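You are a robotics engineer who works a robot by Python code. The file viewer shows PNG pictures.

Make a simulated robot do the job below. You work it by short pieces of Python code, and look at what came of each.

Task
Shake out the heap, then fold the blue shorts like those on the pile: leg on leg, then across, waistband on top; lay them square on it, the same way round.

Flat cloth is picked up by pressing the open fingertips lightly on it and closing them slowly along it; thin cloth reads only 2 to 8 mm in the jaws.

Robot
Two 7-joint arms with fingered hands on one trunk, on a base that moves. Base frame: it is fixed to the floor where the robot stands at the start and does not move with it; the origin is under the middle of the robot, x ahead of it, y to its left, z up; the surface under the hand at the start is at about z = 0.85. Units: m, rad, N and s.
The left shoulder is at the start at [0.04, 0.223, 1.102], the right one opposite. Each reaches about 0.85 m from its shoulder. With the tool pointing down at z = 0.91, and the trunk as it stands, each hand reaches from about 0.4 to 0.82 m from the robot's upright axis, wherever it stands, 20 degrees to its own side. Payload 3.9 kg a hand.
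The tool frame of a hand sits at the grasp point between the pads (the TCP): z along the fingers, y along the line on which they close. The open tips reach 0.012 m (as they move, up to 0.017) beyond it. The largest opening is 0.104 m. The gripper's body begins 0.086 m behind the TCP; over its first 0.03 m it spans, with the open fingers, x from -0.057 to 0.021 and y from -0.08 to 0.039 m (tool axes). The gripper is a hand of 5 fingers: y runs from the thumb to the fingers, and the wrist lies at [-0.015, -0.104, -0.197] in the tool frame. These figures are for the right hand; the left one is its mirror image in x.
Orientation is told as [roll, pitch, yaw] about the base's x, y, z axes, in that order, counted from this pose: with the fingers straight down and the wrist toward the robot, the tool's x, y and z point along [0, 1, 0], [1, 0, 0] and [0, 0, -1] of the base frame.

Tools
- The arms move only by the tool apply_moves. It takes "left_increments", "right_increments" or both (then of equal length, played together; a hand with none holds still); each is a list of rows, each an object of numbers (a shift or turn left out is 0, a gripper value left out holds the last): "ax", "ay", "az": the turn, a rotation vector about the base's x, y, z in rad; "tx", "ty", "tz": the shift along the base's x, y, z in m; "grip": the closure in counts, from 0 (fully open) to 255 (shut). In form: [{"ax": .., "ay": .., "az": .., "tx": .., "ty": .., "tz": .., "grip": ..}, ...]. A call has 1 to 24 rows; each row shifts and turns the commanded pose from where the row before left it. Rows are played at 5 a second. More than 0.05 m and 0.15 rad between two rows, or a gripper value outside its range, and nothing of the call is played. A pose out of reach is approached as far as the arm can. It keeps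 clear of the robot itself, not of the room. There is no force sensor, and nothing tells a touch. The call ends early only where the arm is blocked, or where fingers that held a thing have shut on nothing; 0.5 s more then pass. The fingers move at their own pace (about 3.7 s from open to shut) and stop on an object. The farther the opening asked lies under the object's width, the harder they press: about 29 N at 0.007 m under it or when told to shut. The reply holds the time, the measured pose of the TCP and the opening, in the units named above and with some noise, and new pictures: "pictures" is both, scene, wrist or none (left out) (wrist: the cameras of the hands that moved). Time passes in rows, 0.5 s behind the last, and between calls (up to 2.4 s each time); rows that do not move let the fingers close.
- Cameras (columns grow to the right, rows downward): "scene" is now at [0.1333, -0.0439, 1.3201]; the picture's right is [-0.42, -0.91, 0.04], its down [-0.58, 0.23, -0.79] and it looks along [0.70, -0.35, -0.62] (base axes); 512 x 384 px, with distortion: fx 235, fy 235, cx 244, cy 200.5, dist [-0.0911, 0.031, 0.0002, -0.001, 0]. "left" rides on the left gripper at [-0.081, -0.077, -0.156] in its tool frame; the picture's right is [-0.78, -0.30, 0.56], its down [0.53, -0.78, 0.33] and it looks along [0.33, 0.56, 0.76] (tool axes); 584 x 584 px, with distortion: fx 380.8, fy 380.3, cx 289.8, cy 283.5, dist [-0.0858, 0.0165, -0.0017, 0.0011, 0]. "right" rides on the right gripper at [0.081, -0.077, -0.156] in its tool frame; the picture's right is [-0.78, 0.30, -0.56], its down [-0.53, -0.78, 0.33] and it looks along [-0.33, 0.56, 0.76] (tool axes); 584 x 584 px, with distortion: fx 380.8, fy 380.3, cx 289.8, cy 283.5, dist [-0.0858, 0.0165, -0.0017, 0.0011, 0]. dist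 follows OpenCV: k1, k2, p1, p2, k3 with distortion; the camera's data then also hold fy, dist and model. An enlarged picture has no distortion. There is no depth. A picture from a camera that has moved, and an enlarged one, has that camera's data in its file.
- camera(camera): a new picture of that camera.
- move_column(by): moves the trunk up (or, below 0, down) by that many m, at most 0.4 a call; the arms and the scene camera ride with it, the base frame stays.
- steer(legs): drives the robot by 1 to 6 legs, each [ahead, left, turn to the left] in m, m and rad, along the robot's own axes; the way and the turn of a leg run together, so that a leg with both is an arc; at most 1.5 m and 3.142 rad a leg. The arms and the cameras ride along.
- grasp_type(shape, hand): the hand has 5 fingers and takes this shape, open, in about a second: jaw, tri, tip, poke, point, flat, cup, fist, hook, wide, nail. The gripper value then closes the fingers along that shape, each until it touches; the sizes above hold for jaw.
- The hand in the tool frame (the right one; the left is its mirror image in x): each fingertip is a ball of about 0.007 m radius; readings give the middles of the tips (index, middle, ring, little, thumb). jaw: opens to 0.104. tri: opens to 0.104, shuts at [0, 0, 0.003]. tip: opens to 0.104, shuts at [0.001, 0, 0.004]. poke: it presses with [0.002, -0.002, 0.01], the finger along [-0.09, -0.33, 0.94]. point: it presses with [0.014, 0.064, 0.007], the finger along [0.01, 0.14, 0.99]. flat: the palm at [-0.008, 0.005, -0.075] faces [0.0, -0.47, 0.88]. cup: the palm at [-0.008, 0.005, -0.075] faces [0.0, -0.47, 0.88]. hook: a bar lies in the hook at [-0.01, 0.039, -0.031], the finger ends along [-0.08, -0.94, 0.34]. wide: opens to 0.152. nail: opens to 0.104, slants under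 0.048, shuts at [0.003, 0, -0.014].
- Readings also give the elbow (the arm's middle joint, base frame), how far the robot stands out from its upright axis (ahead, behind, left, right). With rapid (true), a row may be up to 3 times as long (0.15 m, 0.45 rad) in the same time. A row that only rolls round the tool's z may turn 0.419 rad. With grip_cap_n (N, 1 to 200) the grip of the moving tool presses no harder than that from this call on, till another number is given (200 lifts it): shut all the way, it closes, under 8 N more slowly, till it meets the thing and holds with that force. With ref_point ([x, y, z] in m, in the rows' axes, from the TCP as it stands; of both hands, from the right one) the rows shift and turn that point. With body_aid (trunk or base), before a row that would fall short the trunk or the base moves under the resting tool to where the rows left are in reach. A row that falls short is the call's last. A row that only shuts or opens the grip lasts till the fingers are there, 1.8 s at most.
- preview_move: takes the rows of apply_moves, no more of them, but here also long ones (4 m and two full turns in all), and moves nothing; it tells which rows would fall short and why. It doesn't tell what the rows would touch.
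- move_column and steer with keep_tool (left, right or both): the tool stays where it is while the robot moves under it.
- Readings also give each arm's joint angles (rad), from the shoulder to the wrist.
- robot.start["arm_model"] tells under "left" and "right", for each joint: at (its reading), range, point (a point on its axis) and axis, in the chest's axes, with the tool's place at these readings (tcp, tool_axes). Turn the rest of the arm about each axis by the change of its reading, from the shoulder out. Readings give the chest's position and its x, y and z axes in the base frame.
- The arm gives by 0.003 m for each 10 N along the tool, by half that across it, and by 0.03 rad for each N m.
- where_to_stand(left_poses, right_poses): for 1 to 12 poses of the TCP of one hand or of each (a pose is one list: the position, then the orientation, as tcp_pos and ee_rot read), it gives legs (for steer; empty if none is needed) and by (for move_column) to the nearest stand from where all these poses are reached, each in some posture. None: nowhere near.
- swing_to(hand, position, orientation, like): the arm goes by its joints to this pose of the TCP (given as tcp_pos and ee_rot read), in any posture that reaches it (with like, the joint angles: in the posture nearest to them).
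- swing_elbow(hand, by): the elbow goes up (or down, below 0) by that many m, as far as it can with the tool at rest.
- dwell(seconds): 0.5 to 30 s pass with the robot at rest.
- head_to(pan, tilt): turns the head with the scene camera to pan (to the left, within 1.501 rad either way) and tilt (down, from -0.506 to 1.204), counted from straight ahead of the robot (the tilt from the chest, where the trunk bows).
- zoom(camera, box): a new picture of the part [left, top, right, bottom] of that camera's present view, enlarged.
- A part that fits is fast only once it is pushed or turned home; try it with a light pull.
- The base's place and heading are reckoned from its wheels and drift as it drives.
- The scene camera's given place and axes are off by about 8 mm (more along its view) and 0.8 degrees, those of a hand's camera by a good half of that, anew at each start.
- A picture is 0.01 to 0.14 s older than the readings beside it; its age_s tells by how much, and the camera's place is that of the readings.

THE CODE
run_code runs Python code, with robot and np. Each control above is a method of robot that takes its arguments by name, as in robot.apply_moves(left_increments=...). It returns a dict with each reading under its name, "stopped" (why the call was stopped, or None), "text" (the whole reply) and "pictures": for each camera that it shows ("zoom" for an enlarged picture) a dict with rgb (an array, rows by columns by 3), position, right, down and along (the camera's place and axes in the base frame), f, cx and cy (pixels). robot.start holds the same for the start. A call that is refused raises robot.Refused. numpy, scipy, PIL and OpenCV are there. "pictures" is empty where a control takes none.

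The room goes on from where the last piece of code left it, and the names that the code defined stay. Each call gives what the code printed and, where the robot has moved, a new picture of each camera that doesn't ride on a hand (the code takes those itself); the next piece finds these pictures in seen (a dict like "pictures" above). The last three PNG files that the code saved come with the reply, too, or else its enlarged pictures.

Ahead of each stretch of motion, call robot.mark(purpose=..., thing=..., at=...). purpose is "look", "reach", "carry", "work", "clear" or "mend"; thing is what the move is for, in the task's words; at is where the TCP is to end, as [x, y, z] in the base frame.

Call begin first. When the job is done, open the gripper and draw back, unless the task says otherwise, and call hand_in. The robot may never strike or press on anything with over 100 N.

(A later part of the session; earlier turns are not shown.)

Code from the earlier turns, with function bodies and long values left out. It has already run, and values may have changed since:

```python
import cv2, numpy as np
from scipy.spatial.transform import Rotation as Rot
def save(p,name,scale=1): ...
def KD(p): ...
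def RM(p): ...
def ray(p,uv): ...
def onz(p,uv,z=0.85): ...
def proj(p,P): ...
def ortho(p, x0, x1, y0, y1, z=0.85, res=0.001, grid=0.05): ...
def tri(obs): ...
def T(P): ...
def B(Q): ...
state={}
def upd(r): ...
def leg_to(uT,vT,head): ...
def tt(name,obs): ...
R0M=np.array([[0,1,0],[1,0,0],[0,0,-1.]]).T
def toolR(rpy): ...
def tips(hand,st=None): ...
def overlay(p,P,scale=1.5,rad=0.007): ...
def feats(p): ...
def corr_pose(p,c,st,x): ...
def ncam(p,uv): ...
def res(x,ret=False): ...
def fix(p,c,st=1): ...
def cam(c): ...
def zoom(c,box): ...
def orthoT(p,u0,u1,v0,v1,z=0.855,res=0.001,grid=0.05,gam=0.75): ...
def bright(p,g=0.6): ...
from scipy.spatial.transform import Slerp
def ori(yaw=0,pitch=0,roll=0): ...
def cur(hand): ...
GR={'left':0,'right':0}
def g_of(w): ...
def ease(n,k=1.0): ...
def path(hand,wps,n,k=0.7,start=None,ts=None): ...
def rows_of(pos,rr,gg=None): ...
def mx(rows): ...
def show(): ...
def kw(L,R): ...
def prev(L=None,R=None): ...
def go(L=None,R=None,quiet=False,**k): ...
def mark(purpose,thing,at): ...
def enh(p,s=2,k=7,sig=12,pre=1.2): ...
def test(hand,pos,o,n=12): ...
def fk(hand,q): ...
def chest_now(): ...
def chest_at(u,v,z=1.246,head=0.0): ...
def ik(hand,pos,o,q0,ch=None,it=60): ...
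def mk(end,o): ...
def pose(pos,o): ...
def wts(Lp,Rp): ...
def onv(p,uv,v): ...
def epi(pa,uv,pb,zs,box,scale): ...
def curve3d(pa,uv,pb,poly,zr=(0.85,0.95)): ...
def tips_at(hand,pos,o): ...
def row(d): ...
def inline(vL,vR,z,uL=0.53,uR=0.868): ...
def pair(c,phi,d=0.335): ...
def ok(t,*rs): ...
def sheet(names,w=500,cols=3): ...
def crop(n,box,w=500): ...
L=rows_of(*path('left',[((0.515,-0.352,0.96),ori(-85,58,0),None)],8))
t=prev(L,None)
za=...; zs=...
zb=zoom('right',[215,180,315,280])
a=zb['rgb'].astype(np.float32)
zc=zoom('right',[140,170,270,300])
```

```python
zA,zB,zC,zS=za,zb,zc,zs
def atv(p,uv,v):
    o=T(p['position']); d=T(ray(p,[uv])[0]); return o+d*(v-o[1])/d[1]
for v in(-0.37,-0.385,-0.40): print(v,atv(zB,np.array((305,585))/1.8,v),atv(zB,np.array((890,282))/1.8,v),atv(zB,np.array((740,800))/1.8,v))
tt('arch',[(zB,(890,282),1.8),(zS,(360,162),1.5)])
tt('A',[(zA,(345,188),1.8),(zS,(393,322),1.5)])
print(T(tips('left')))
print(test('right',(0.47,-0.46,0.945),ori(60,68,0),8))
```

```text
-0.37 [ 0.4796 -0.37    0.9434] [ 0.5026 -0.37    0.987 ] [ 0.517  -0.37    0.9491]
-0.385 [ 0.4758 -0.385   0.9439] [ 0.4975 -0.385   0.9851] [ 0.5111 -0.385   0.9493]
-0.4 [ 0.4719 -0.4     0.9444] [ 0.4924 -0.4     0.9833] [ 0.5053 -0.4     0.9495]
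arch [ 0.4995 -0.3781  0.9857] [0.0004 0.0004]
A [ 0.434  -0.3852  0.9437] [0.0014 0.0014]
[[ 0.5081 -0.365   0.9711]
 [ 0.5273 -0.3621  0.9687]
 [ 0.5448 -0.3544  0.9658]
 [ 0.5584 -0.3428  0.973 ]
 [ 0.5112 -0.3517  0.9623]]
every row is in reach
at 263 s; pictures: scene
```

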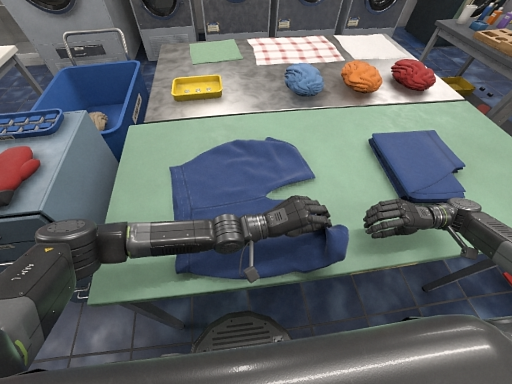

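```python
mark('reach','blue shorts, tucked hem corner',(0.465,-0.46,0.945))
upd(robot.grasp_type(shape='tip',hand='right')); GR['right']=0; show(); print(state['right_fingertips'])
R=rows_of(*path('right',[((0.465,-0.465,0.945),ori(58,68,0),g_of(0.03))],8))
t=prev(None,R)
if ok(t,R):
    go(None,R)
    print(state['right_fingertips'])
    r_=cam('right'); save(enh(r_,1.5,k=3),'r.png')
```

```text
left [ 0.5151 -0.3518  0.9601] yaw -84.6 pitch 57.9 roll -0.4 w 0.0072 q [0.934, 0.271, -1.707, 1.646, 0.951, 0.312, -0.033] elb [0.4715 0.1635 1.057 ]
right [ 0.5002 -0.5012  0.9141] yaw 85.1 pitch 50.1 roll -0.2 w 0.0984 q [0.024, 1.138, -0.396, 1.199, 2.733, -1.648, -2.058] elb [ 0.2394 -0.6458  1.107 ]
base [ 0.2099 -0.1269] 0.005 chest [ 0.1771 -0.1314  1.2502] [-0.364, 0.028] stopped None t 263.4
[[0.0011, 0.0576, 0.0035], [-0.0101, -0.004, -0.0437], [-0.0255, -0.0073, -0.0518], [-0.0362, -0.0091, -0.057], [0.0005, -0.0593, 0.0017]]
every row is in reach [(np.float64(0.0101), np.float64(0.097))]
left [ 0.5144 -0.3518  0.9604] yaw -84.7 pitch 57.9 roll -0.3 w 0.0072 q [0.934, 0.271, -1.703, 1.648, 0.953, 0.309, -0.033] elb [0.4715 0.1635 1.056 ]
right [ 0.4653 -0.4638  0.9456] yaw 58.4 pitch 68.4 roll -0.5 w 0.0297 q [-0.597, 0.702, 0.354, 1.587, 2.752, -1.401, -1.984] elb [ 0.0941 -0.5693  1.037 ]
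base [ 0.2099 -0.1269] 0.005 chest [ 0.1763 -0.1309  1.2494] [-0.364, 0.028] stopped None t 266.2
[[-0.0003, 0.0223, 0.0042], [-0.0092, -0.004, -0.0476], [-0.0257, -0.0069, -0.0546], [-0.0362, -0.0083, -0.0613], [0.0007, -0.0228, 0.0028]]
at 266 s; pictures: scene, r.png
```

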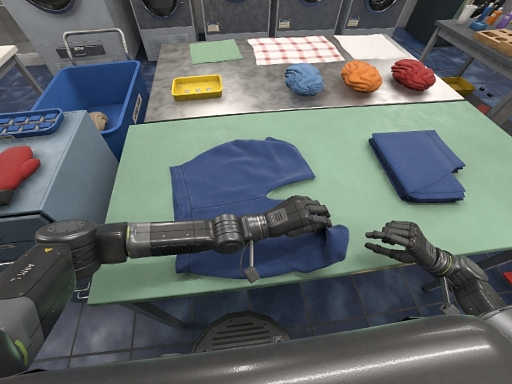

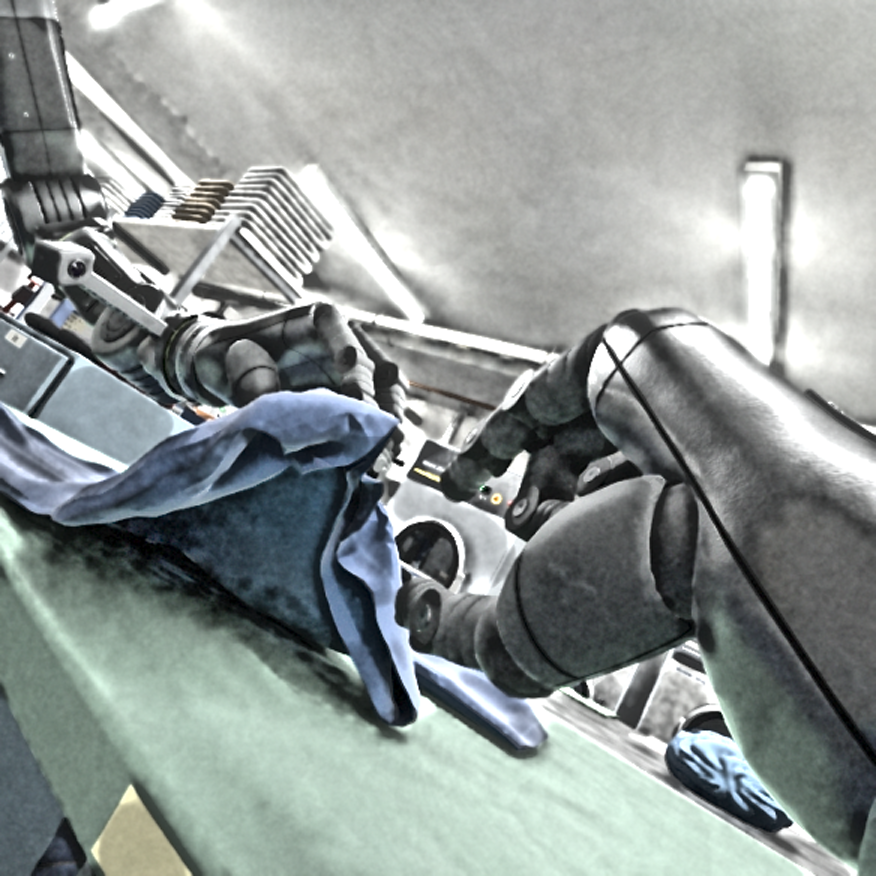

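```python
zD=zoom('right',[155,245,280,370]); a=zD['rgb'].astype(np.float32); save(255*np.clip(a/100.,0,1)**0.6,'z2.png',1.8)
zE=zoom('right',[30,230,310,510]); a=zE['rgb'].astype(np.float32); save(255*np.clip(a/120.,0,1)**0.6,'z3.png',1.8)
print(T(zD['position']))
```

```text
[ 0.3101 -0.5604  0.9319]
at 266 s; pictures: z2.png, z3.png
```

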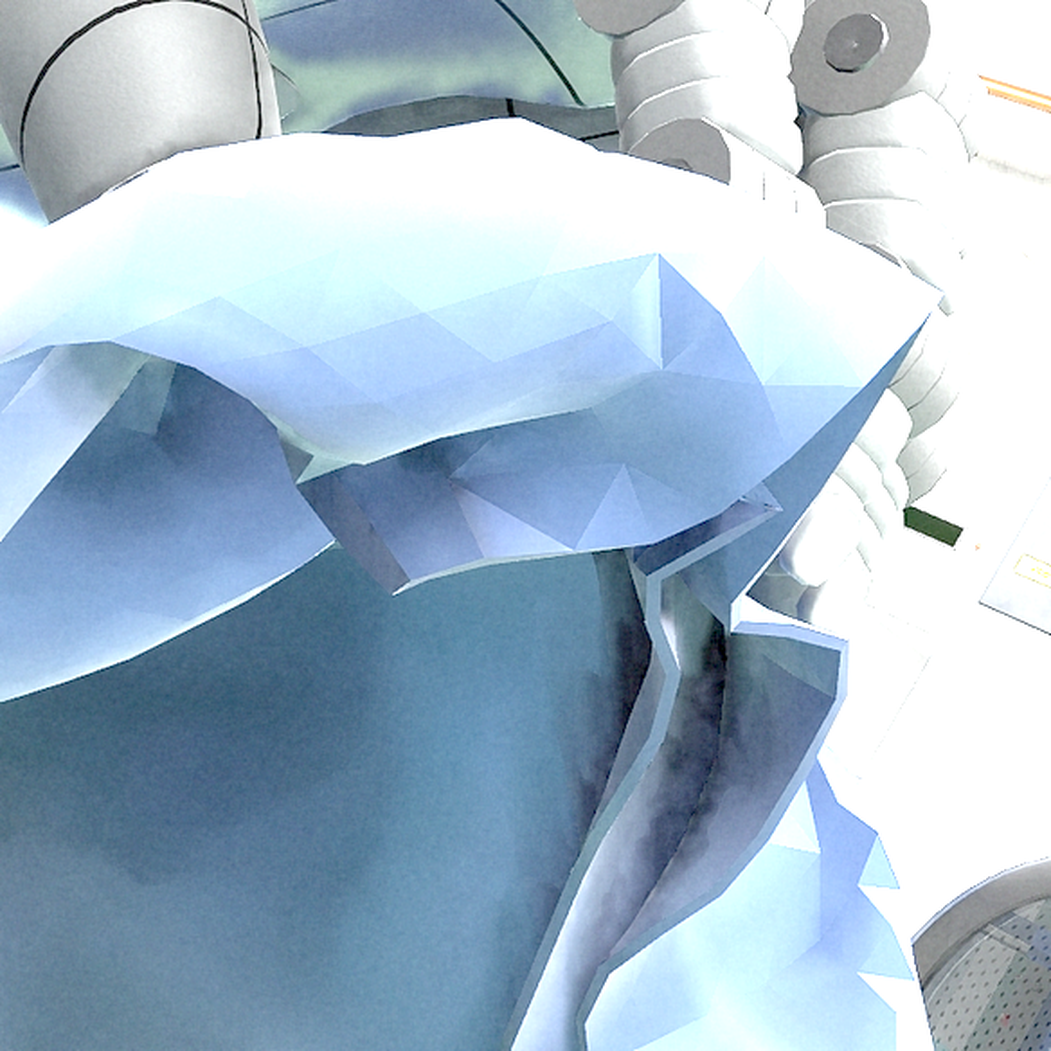

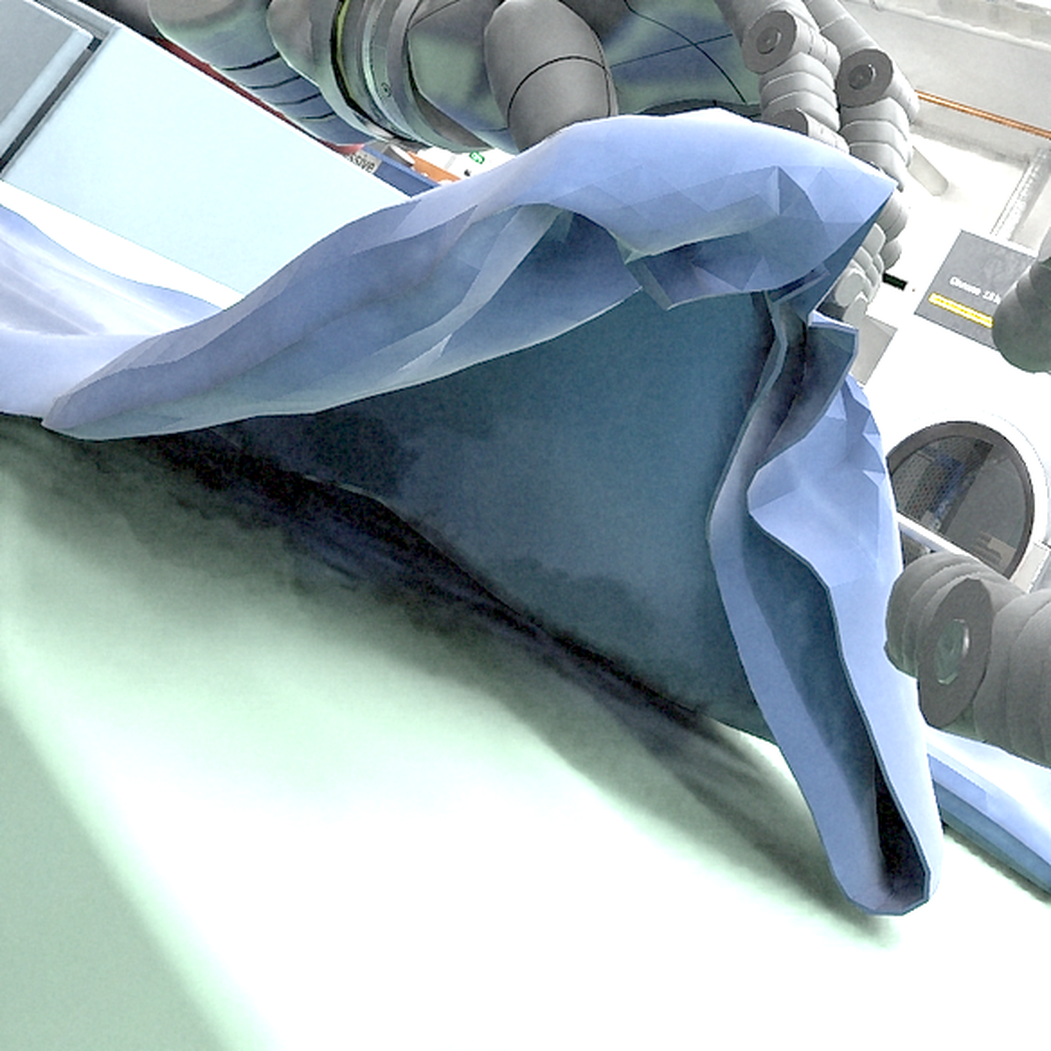

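```python
F={}
for n,a,b in [('tip top',(298,570),(393,594)),('hem1',(335,535),(490,560)),('hem2',(437,530),(575,550)),('hem3',(538,530),(660,543)),('peak',(476,178),(660,255)),('peak2',(485,310),(663,368)),('tri',(495,445),(625,465)),('seam1',(230,440),(300,483)),('pleat',(820,572),(782,510)),('kink',(685,648),(650,577)),('b2',(742,780),(672,672)),('t1',(830,742),(735,628)),('t2',(978,778),(845,645)),('belly in',(110,372),(175,365))]:
    F[n]=T(tt(n,[(zB,a,1.8),(zD,b,1.8)]))
tt('A',[(zA,(350,190),1.8),(zE,(515,207),1.8)])
tt('bulge',[(zA,(122,435),1.8),(zE,(45,424),1.8)])
bel=np.array([(0,700),(130,657),(240,603),(335,545)])/1.8
def c3v(pa,uv,pb,poly,vr=(-0.45,-0.25)):
    vs=np.linspace(*vr,600);P=np.array([atv(pa,uv,v) for v in vs]);q=proj(pb,B(P))
    poly=np.array(poly,float);D=np.concatenate([np.linspace(poly[i],poly[i+1],80) for i in range(len(poly)-1)])
    d=np.linalg.norm(q[:,None]-D[None],axis=2).min(1);i=d.argmin();return P[i],round(d[i],1)
for uv in [(0,785),(150,730),(300,645),(400,590)]: print('belly',c3v(zB,np.array(uv)/1.8,zD,bel))
bh=np.array([(780,330),(750,420),(720,485),(708,540),(725,620),(760,710),(810,820),(845,900)])/1.8
for uv in [(722,450),(712,530),(700,620),(715,720),(725,840),(760,990)]: print('bh',c3v(zA,np.array(uv)/1.8,zE,bh))
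th=np.array([(853,370),(810,440),(760,468),(748,500),(830,590),(850,680),(925,870)])/1.8
for uv in [(800,520),(742,580),(780,700),(800,840),(840,990)]: print('th',c3v(zA,np.array(uv)/1.8,zE,th))
```

```text
tip top [ 0.4755 -0.3822  0.944 ] [0.0004 0.0004]
hem1 [ 0.4738 -0.3911  0.9484] [0.0004 0.0004]
hem2 [ 0.4789 -0.393   0.9525] [0.0003 0.0003]
hem3 [ 0.4839 -0.3952  0.9564] [0.0002 0.0002]
peak [ 0.4662 -0.3974  0.9726] [0.0004 0.0004]
peak2 [ 0.4714 -0.3984  0.9661] [0.0004 0.0004]
tri [ 0.4787 -0.393   0.9596] [0.0005 0.0005]
seam1 [ 0.4681 -0.3752  0.948 ] [0.0009 0.0009]
pleat [ 0.5061 -0.3842  0.9663] [0.0003 0.0003]
kink [ 0.5035 -0.3777  0.9562] [0.0003 0.0003]
b2 [ 0.5138 -0.376   0.9509] [0.0004 0.0004]
t1 [ 0.5177 -0.3762  0.957 ] [0.0004 0.0004]
t2 [ 0.5278 -0.3796  0.9613] [0.0003 0.0003]
belly in [ 0.4598 -0.3662  0.9489] [0.0012 0.0012]
A [ 0.4363 -0.3836  0.9443] [0.0001 0.0001]
bulge [ 0.4356 -0.3057  0.8738] [0.0001 0.0001]
belly (array([ 0.4732, -0.3548,  0.9172]), np.float64(37.7))
belly (array([ 0.4817, -0.3488,  0.9265]), np.float64(0.5))
belly (array([ 0.4851, -0.3582,  0.9391]), np.float64(0.5))
belly (array([ 0.4889, -0.3585,  0.9469]), np.float64(7.1))
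bh (array([ 0.519 , -0.3712,  0.9443]), np.float64(0.2))
bh (array([ 0.5293, -0.3655,  0.9304]), np.float64(0.2))
bh (array([ 0.5415, -0.3588,  0.9135]), np.float64(0.0))
bh (array([ 0.5572, -0.3595,  0.8979]), np.float64(0.3))
bh (array([ 0.564 , -0.3799,  0.8824]), np.float64(0.3))
bh (array([ 0.5779, -0.3999,  0.8659]), np.float64(0.1))
th (array([ 0.5393, -0.3739,  0.9421]), np.float64(0.2))
th (array([ 0.5414, -0.3642,  0.9254]), np.float64(0.0))
th (array([ 0.5508, -0.3886,  0.9129]), np.float64(0.2))
th (array([ 0.5643, -0.4016,  0.895 ]), np.float64(0.2))
th (array([ 0.5811, -0.4156,  0.8783]), np.float64(0.5))
at 266 s; pictures: none, as the robot has not moved
```

```python
def oax(y,z):
    z=np.array(z,float);z/=np.linalg.norm(z);y=np.array(y,float);y-=z*(y@z);y/=np.linalg.norm(y);x=np.cross(y,z)
    return Rot.from_matrix(np.c_[x,y,z]@np.array(R0M).T)
def body(hand,pos,o):
    M=o.as_matrix()@R0M; sx=1 if hand=='right' else -1
    return dict(wrist=np.array(pos)+M@np.array([-0.015*sx,-0.104,-0.197]),cam=np.array(pos)+M@np.array([0.081*sx,-0.077,-0.156]),M=M.T.round(2).tolist())
pc=np.array([0.4765,-0.386,0.951])
for y,z in [((0.84,0,0.53),(0.1,0.98,-0.16)),((0.78,0.2,0.6),(-0.15,0.97,-0.15)),((0.75,0.3,0.58),(-0.3,0.95,-0.12)),((0.7,0.45,0.55),(-0.45,0.88,-0.15))]:
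    o=oax(y,z); print(test('right',pc,o,14),body('right',pc,o))
```

```text
every row is in reach {'wrist': array([ 0.3767, -0.5824,  0.9146]), 'cam': array([ 0.3533, -0.5239,  1.0022]), 'M': [[-0.52, 0.19, 0.83], [0.85, 0.0, 0.53], [0.1, 0.98, -0.16]]}
every row is in reach {'wrist': array([ 0.4349, -0.6009,  0.907 ]), 'cam': array([ 0.3907, -0.5525,  0.9926]), 'M': [[-0.61, 0.03, 0.79], [0.77, 0.21, 0.6], [-0.15, 0.98, -0.15]]}
every row is in reach {'wrist': array([ 0.4661, -0.6036,  0.902 ]), 'cam': array([ 0.4176, -0.5644,  0.99  ]), 'M': [[-0.59, -0.08, 0.8], [0.75, 0.31, 0.58], [-0.3, 0.95, -0.12]]}
every row is in reach {'wrist': array([ 0.5006, -0.6043,  0.9109]), 'cam': array([ 0.4479, -0.5697,  0.9985]), 'M': [[-0.55, -0.14, 0.82], [0.7, 0.45, 0.55], [-0.45, 0.88, -0.15]]}
at 266 s; pictures: scene
```

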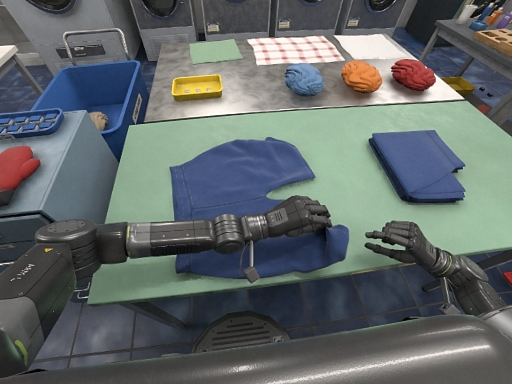

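```python
pc=np.array([0.4745,-0.3875,0.9525])
for yw in (120,128,135,142):
    a=np.radians(yw); z=(np.cos(a),np.sin(a),-0.03); y=(np.sin(a),-np.cos(a),0.0)
    o=oax(y,z); print(yw,test('right',pc,o,16),body('right',pc,o))
a=np.radians(132); oP=oax((np.sin(a),-np.cos(a),0.0),(np.cos(a),np.sin(a),-0.03))
M=oP.as_matrix()@R0M
P=[pc+M@np.array(q) for q in [(0,0.0185,0),(0,-0.0185,0),(0,0,0),(0,0.022,-0.015),(0,-0.024,-0.015)]]
print(np.array(P))
save(overlay(zB,B(np.array(P)),1.6),'a.png'); save(overlay(zD,B(np.array(P)),1.6),'b.png')
```

```text
120 every row is in reach {'wrist': array([ 0.4831, -0.6104,  0.9434]), 'cam': array([ 0.4846, -0.5589,  1.0381]), 'M': [[-0.01, 0.03, 1.0], [0.87, 0.5, -0.0], [-0.5, 0.87, -0.03]]}
128 every row is in reach {'wrist': array([ 0.5141, -0.6071,  0.9434]), 'cam': array([ 0.5083, -0.5559,  1.0381]), 'M': [[-0.02, 0.02, 1.0], [0.79, 0.62, 0.0], [-0.62, 0.79, -0.03]]}
135 every row is in reach {'wrist': array([ 0.5405, -0.6006,  0.9434]), 'cam': array([ 0.5286, -0.5505,  1.0381]), 'M': [[-0.02, 0.02, 1.0], [0.71, 0.71, 0.0], [-0.71, 0.71, -0.03]]}
142 every row is in reach {'wrist': array([ 0.566 , -0.591 ,  0.9434]), 'cam': array([ 0.5481, -0.5427,  1.0381]), 'M': [[-0.02, 0.02, 1.0], [0.62, 0.79, 0.0], [-0.79, 0.62, -0.03]]}
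[[ 0.4882 -0.3751  0.9525]
 [ 0.4608 -0.3999  0.9525]
 [ 0.4745 -0.3875  0.9525]
 [ 0.5009 -0.3839  0.9529]
 [ 0.4667 -0.4147  0.9529]]
at 266 s; pictures: scene, a.png, b.png
```

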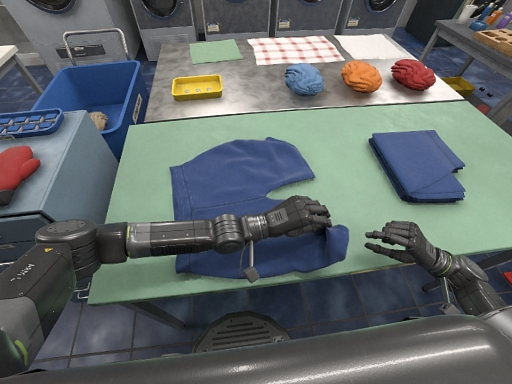

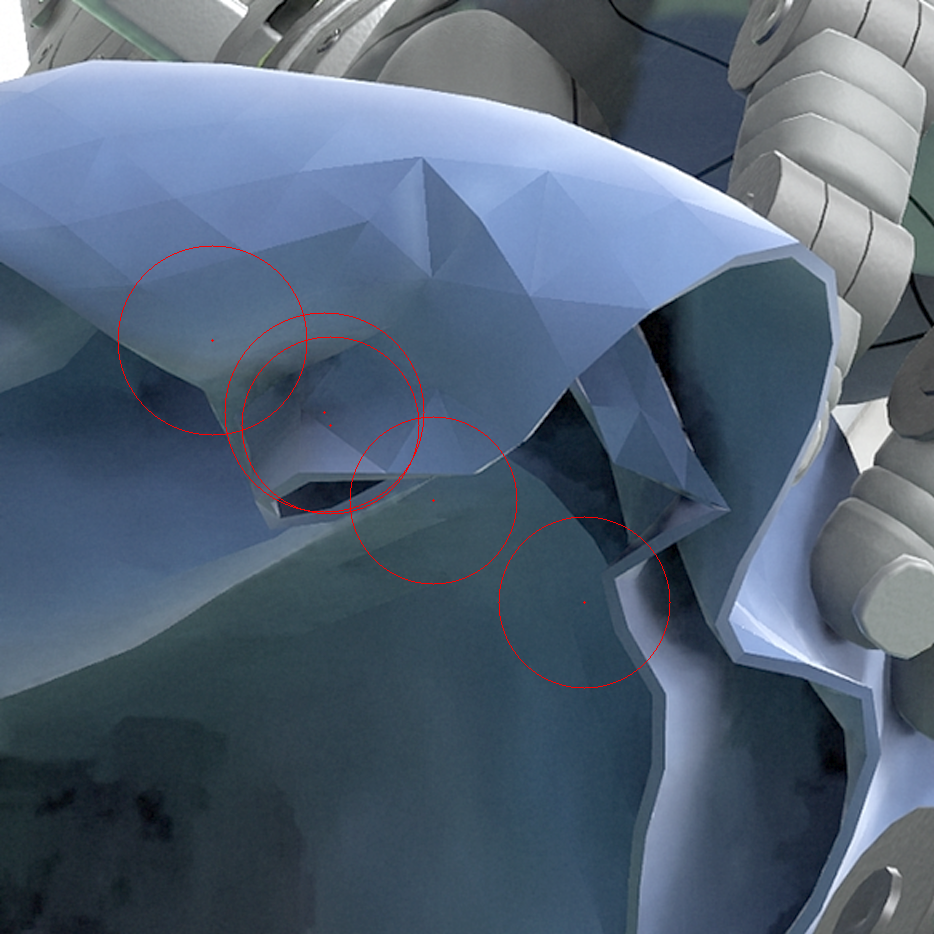

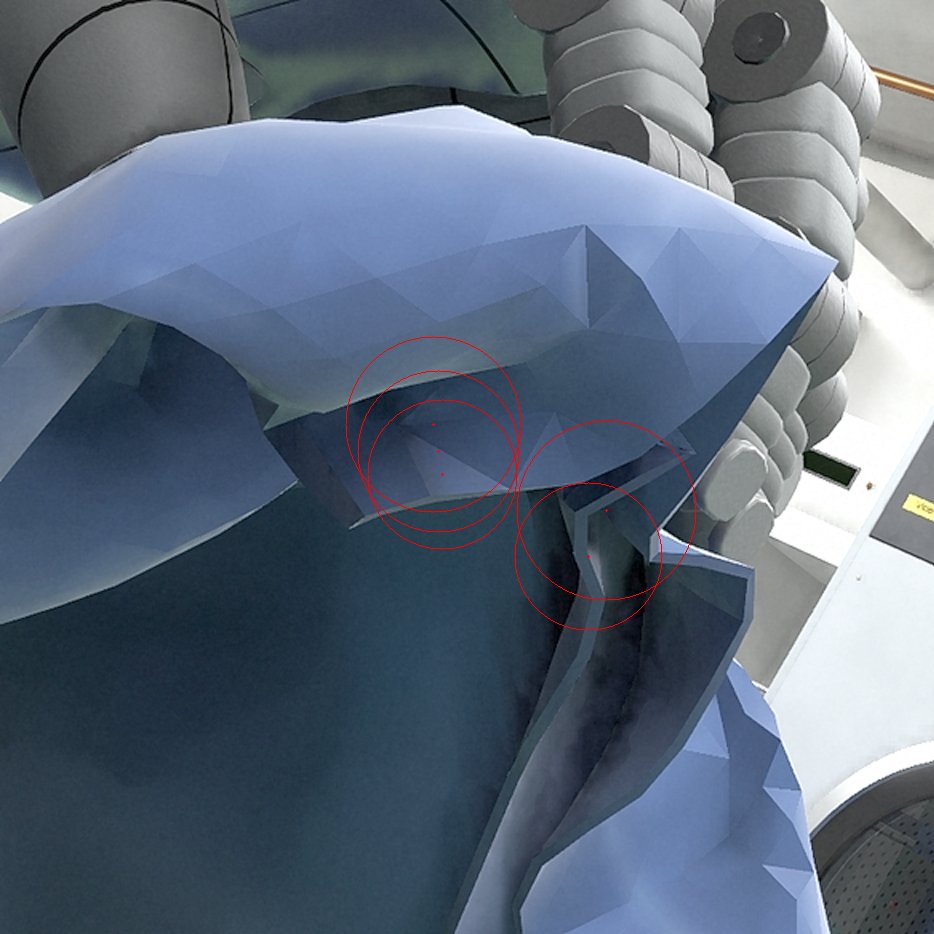

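```python
a=np.radians(123); oP=oax((np.sin(a),-np.cos(a),0.0),(np.cos(a),np.sin(a),-0.03)); M=oP.as_matrix()@R0M
pc=np.array([0.4735,-0.388,0.952])
pre=pc-0.028*M[:,2]
pp=path('right',[((0.49,-0.455,0.965),Slerp([0,1],Rot.concatenate([cur('right')[1],oP]))(0.7),None),(pre,oP,g_of(0.023))],17)
print(np.array([body('right',p,o)['wrist'] for p,o in zip(pp[0],pp[1])]).round(3)[::2])
R=rows_of(*pp); t=prev(None,R)
if ok(t,R):
    go(None,R)
    r_=cam('right'); save(enh(r_,1.5,k=3),'r.png')
    zF=zoom('right',[200,250,380,430]); a=zF['rgb'].astype(np.float32); save(overlay(zF,B(np.array([F['tip top'],F['peak'],F['pleat'],F['hem3']])),1.7,0.001),'z.png')
```

```text
[[ 0.361 -0.66   0.921]
 [ 0.369 -0.663  0.932]
 [ 0.385 -0.668  0.948]
 [ 0.407 -0.673  0.963]
 [ 0.434 -0.677  0.973]
 [ 0.46  -0.678  0.976]
 [ 0.481 -0.673  0.971]
 [ 0.497 -0.655  0.958]
 [ 0.507 -0.638  0.947]]
every row is in reach [(np.float64(0.0101), np.float64(0.139))]
left [ 0.5152 -0.3519  0.9602] yaw -84.7 pitch 57.9 roll -0.4 w 0.0072 q [0.934, 0.271, -1.703, 1.648, 0.953, 0.309, -0.033] elb [0.4715 0.1635 1.056 ]
right [ 0.4881 -0.4113  0.9529] yaw 33.3 pitch -0.1 roll 88.3 w 0.0225 q [-0.061, 0.92, -0.18, 1.408, 2.496, -1.52, -0.319] elb [ 0.2242 -0.6098  1.047 ]
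base [ 0.2099 -0.1269] 0.005 chest [ 0.1772 -0.1309  1.2494] [-0.364, 0.028] stopped None t 270.7
at 271 s; pictures: scene, r.png, z.png
```

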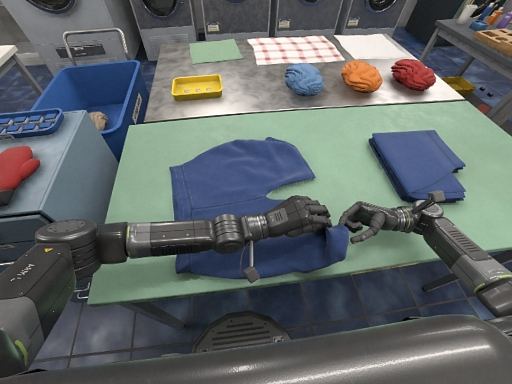

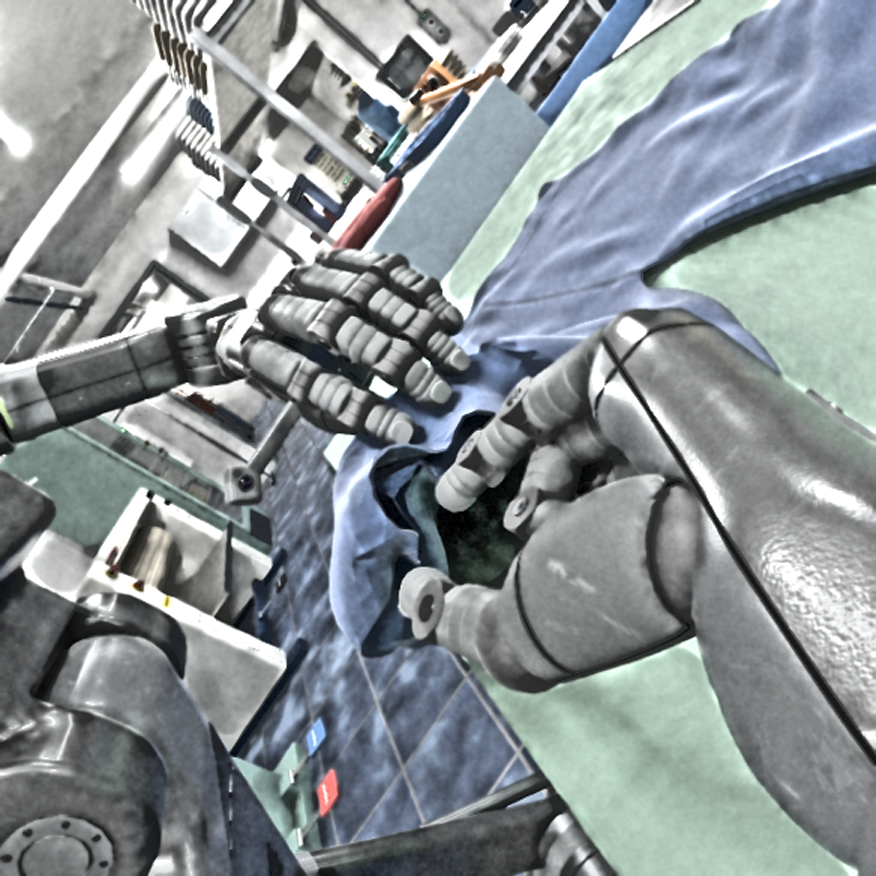

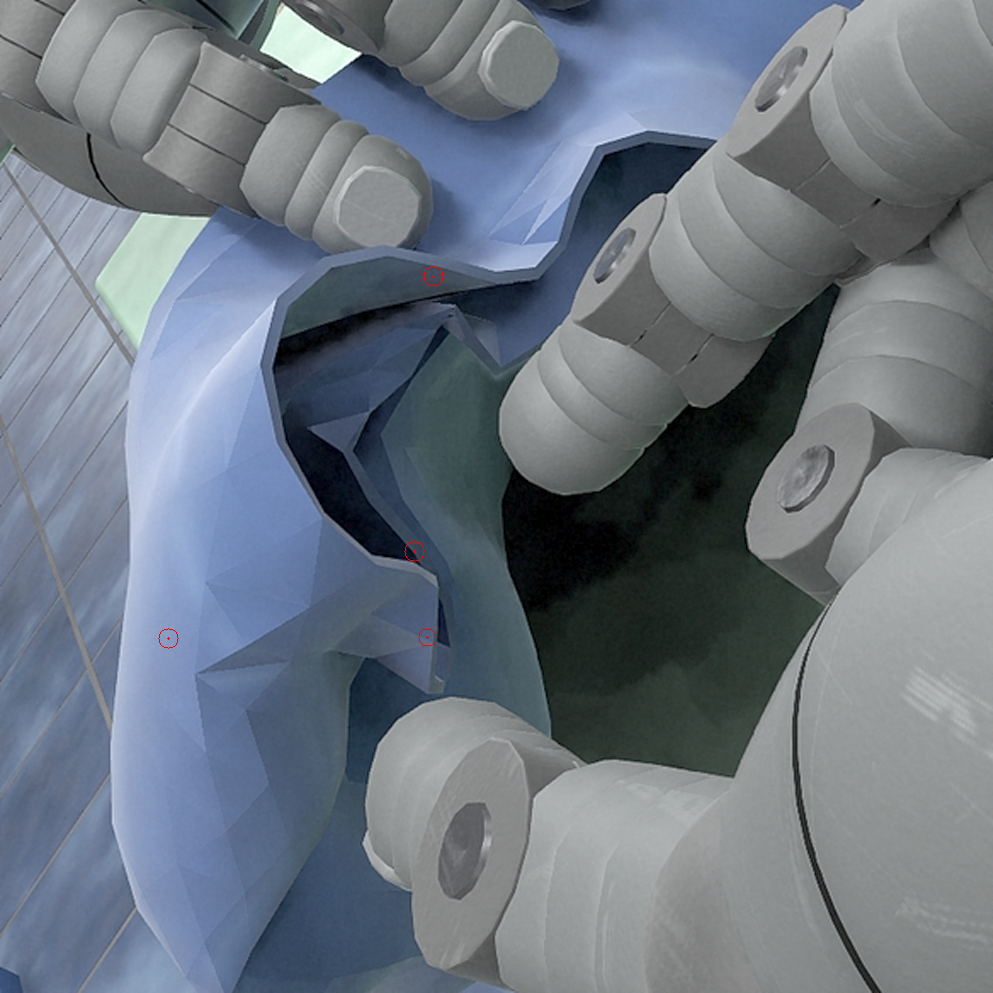

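```python
for n,a,b,c in [('peak',(476,178),(660,255),(200,675)),('pleat',(820,572),(782,510),(450,308)),('t1',(830,742),(735,628),(540,275)),('t2',(978,778),(845,645),(597,150)),('kink',(685,648),(650,577),(497,372)),('hem3',(538,530),(660,543),(437,577)),('hem2',(437,530),(575,550),(437,630)),('hem1',(335,535),(490,560),(435,688))]:
    tt(n+' BDF',[(zB,a,1.8),(zD,b,1.8),(zF,c,1.7)]); tt(n+'  DF',[(zD,b,1.8),(zF,c,1.7)])
print(T(tips('right')))
zG=zoom('scene',[315,205,395,265]); save(overlay(zG,np.r_[tips('right')[[0,4]],tips('left')[[0,1,4]]],2),'a.png')
save(overlay(zF,np.r_[tips('right')[[0,4]],tips('left')[[0,1,2]]],1.7),'b.png')
```

```text
peak BDF [ 0.465  -0.4005  0.9713] [0.0009 0.0018 0.002 ]
peak  DF [ 0.4646 -0.4002  0.9708] [0.0018 0.0018]
pleat BDF [ 0.5044 -0.3872  0.9654] [0.0008 0.0013 0.0013]
pleat  DF [ 0.504  -0.387   0.9651] [0.0012 0.0012]
t1 BDF [ 0.5133 -0.3818  0.9564] [0.0021 0.0013 0.0012]
t1  DF [ 0.512  -0.3815  0.9563] [0.0005 0.0005]
t2 BDF [ 0.5255 -0.3829  0.9604] [0.0009 0.0014 0.0014]
t2  DF [ 0.5251 -0.3827  0.9601] [0.0013 0.0013]
kink BDF [ 0.5015 -0.3812  0.9553] [0.0009 0.0015 0.0016]
kink  DF [ 0.5011 -0.381   0.9549] [0.0015 0.0015]
hem3 BDF [ 0.4829 -0.3975  0.9556] [0.0007 0.0013 0.0015]
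hem3  DF [ 0.4828 -0.3973  0.9553] [0.0013 0.0013]
hem2 BDF [ 0.4782 -0.3951  0.9517] [0.0006 0.0014 0.0018]
hem2  DF [ 0.4781 -0.3949  0.9513] [0.0016 0.0016]
hem1 BDF [ 0.4731 -0.3934  0.9476] [0.0005 0.0016 0.0018]
hem1  DF [ 0.473  -0.3932  0.9473] [0.0017 0.0017]
[[ 0.5012 -0.398   0.9533]
 [ 0.511  -0.4535  0.9451]
 [ 0.5127 -0.4614  0.9289]
 [ 0.5163 -0.4689  0.9178]
 [ 0.4694 -0.4199  0.9526]]
at 271 s; pictures: a.png, b.png
```

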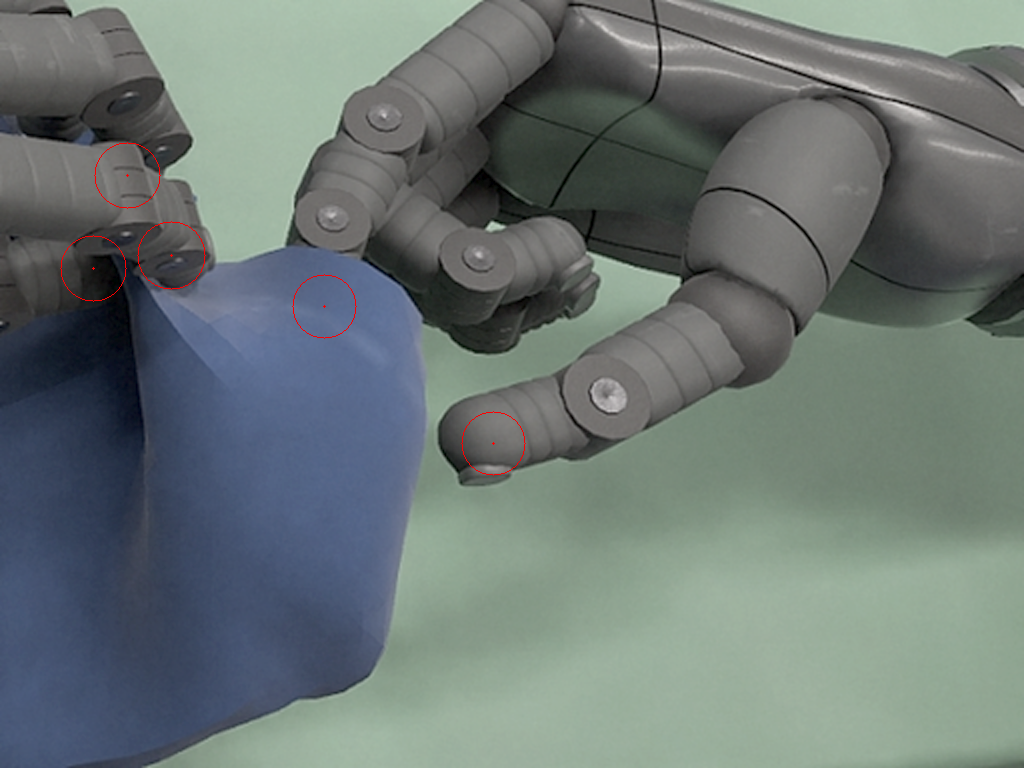

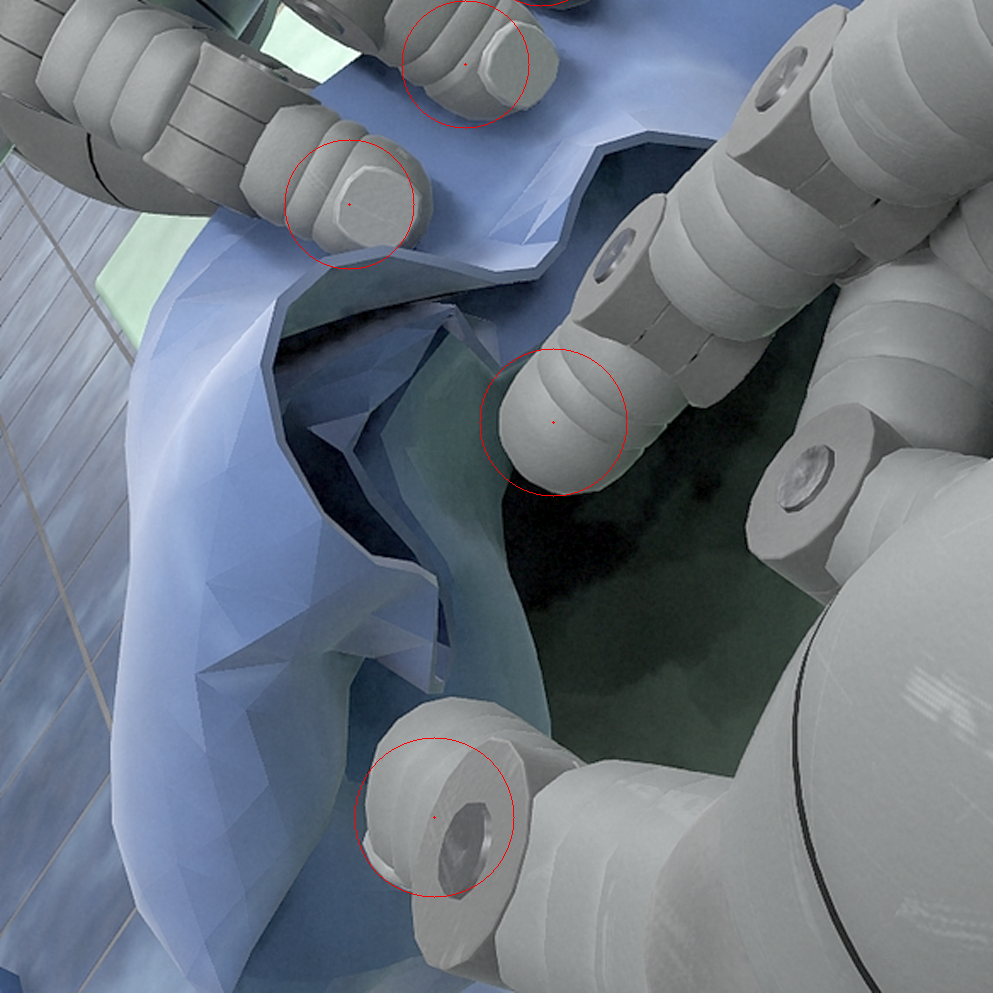

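```python
pc=np.array([0.474,-0.391,0.9513])
R=rows_of(*path('right',[(pc,oP,None)],4)); t=prev(None,R)
if ok(t,R):
    go(None,R)
    zF2=zoom('right',[200,250,380,430]); save(bright(zF2,0.7) if False else overlay(zF2,tips('right')[[0,4]],1.7),'z.png')
    zG=zoom('scene',[315,205,395,265]); save(overlay(zG,tips('right')[[0,4]],1.6),'a.png')
```

```text
every row is in reach [(np.float64(0.008), np.float64(0.002))]
left [ 0.5151 -0.3517  0.9602] yaw -84.7 pitch 57.9 roll -0.4 w 0.0072 q [0.934, 0.271, -1.703, 1.648, 0.953, 0.309, -0.033] elb [0.4715 0.1635 1.056 ]
right [ 0.4739 -0.3913  0.9509] yaw 33.2 pitch -0.1 roll 88.3 w 0.0228 q [-0.133, 0.915, -0.161, 1.499, 2.489, -1.457, -0.323] elb [ 0.2099 -0.6094  1.047 ]
base [ 0.2099 -0.1269] 0.005 chest [ 0.177  -0.1309  1.2494] [-0.364, 0.028] stopped None t 271.9
at 272 s; pictures: scene, z.png, a.png
```

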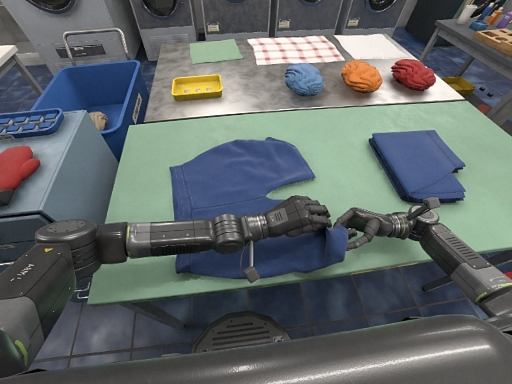

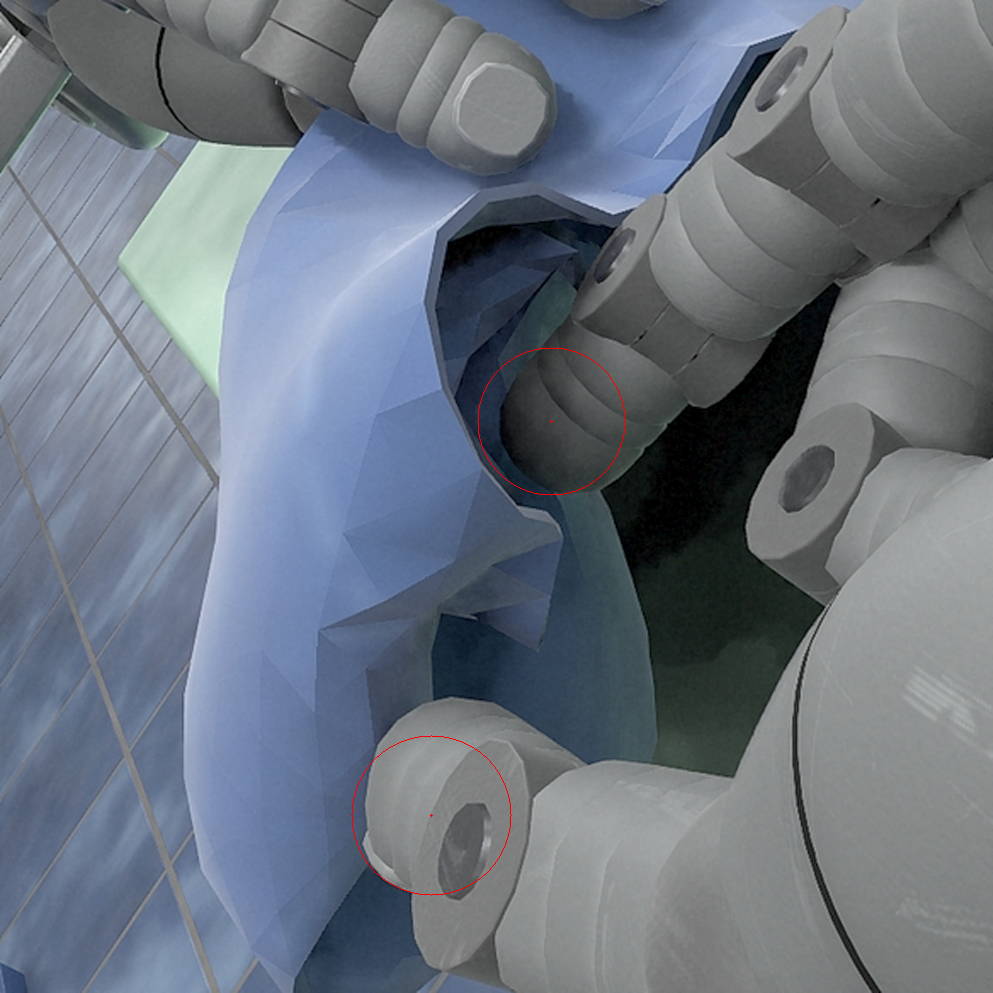

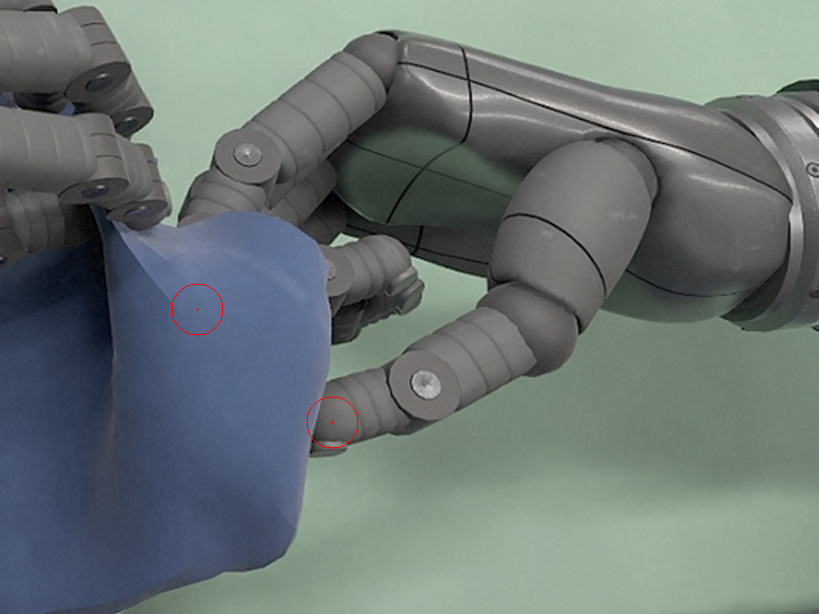

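```python
go(None,[dict(grip=230),dict(grip=255)])
zF2=zoom('right',[200,250,380,430]); save(overlay(zF2,tips('right')[[0,4]],1.7),'z.png')
zG=zoom('scene',[315,205,395,265]); save(overlay(zG,tips('right')[[0,4]],1.6),'a.png')
```

```text
left [ 0.5151 -0.3518  0.9602] yaw -84.7 pitch 57.9 roll -0.4 w 0.0072 q [0.934, 0.271, -1.703, 1.648, 0.953, 0.309, -0.033] elb [0.4715 0.1635 1.056 ]
right [ 0.4741 -0.3913  0.9509] yaw 33.2 pitch -0.1 roll 88.3 w 0.0066 q [-0.131, 0.915, -0.162, 1.499, 2.489, -1.457, -0.323] elb [ 0.2099 -0.6095  1.046 ]
base [ 0.2099 -0.1269] 0.005 chest [ 0.177  -0.1309  1.2494] [-0.364, 0.028] stopped None t 273.3
at 273 s; pictures: scene, z.png, a.png
```

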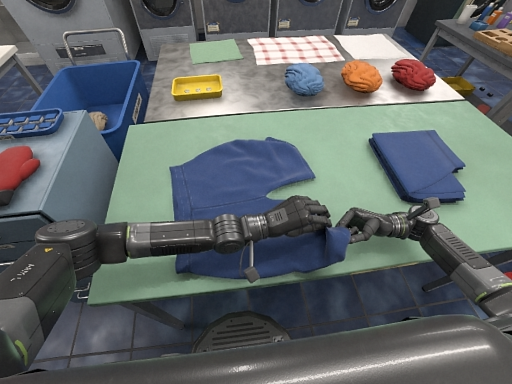

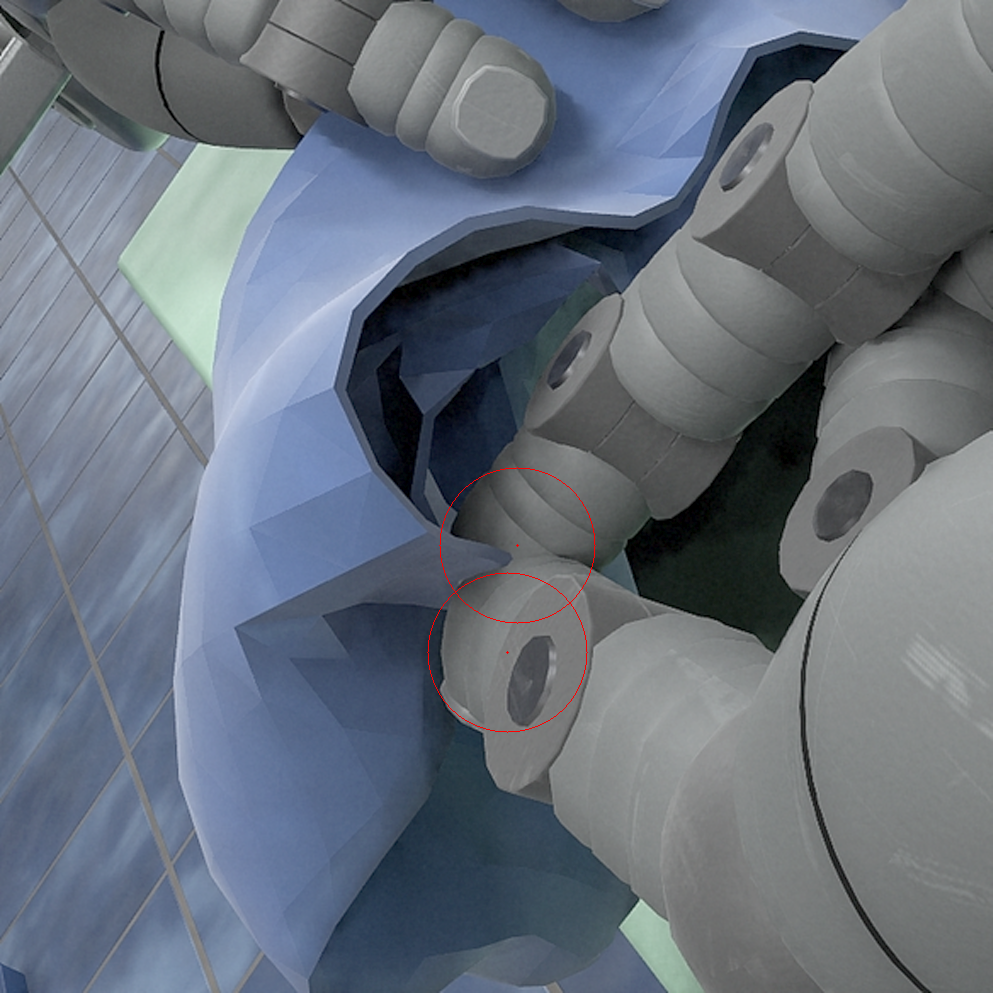

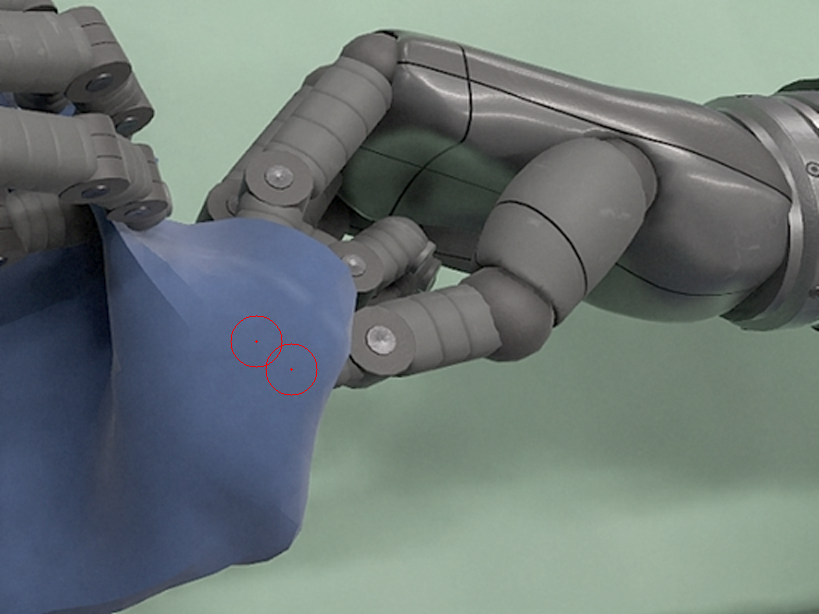

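```python
mark('work','blue shorts, near hem corner',(0.456,-0.411,0.975))
oQ=oax((0.70,0.2,-0.68),(-0.25,0.97,-0.05))
R=rows_of(*path('right',[((0.462,-0.408,0.953),Slerp([0,1],Rot.concatenate([oP,oQ]))(0.5),None),((0.455,-0.412,0.972),oQ,None)],9)); t=prev(None,R)
if ok(t,R):
    go(None,R)
    zF2=zoom('right',[150,200,420,470]); save(bright(zF2,0.7) if False else overlay(zF2,tips('right')[[0,4]],1.7),'z.png')
    zG=zoom('scene',[290,200,395,290]); save(enh(zG,1.6,k=3),'a.png')
```

```text
every row is in reach [(np.float64(0.006), np.float64(0.128))]
left [ 0.5146 -0.3519  0.9604] yaw -84.7 pitch 57.9 roll -0.3 w 0.0072 q [0.934, 0.271, -1.703, 1.648, 0.953, 0.309, -0.033] elb [0.4715 0.1635 1.056 ]
right [ 0.4546 -0.4115  0.9727] yaw 11.6 pitch -42.5 roll 85.9 w 0.0015 q [-0.824, 1.15, 0.387, 1.929, 2.33, -1.028, 0.487] elb [ 0.1376 -0.6541  1.15  ]
base [ 0.2099 -0.1269] 0.005 chest [ 0.1765 -0.1311  1.2492] [-0.364, 0.028] stopped None t 275.7
at 276 s; pictures: scene, z.png, a.png
```

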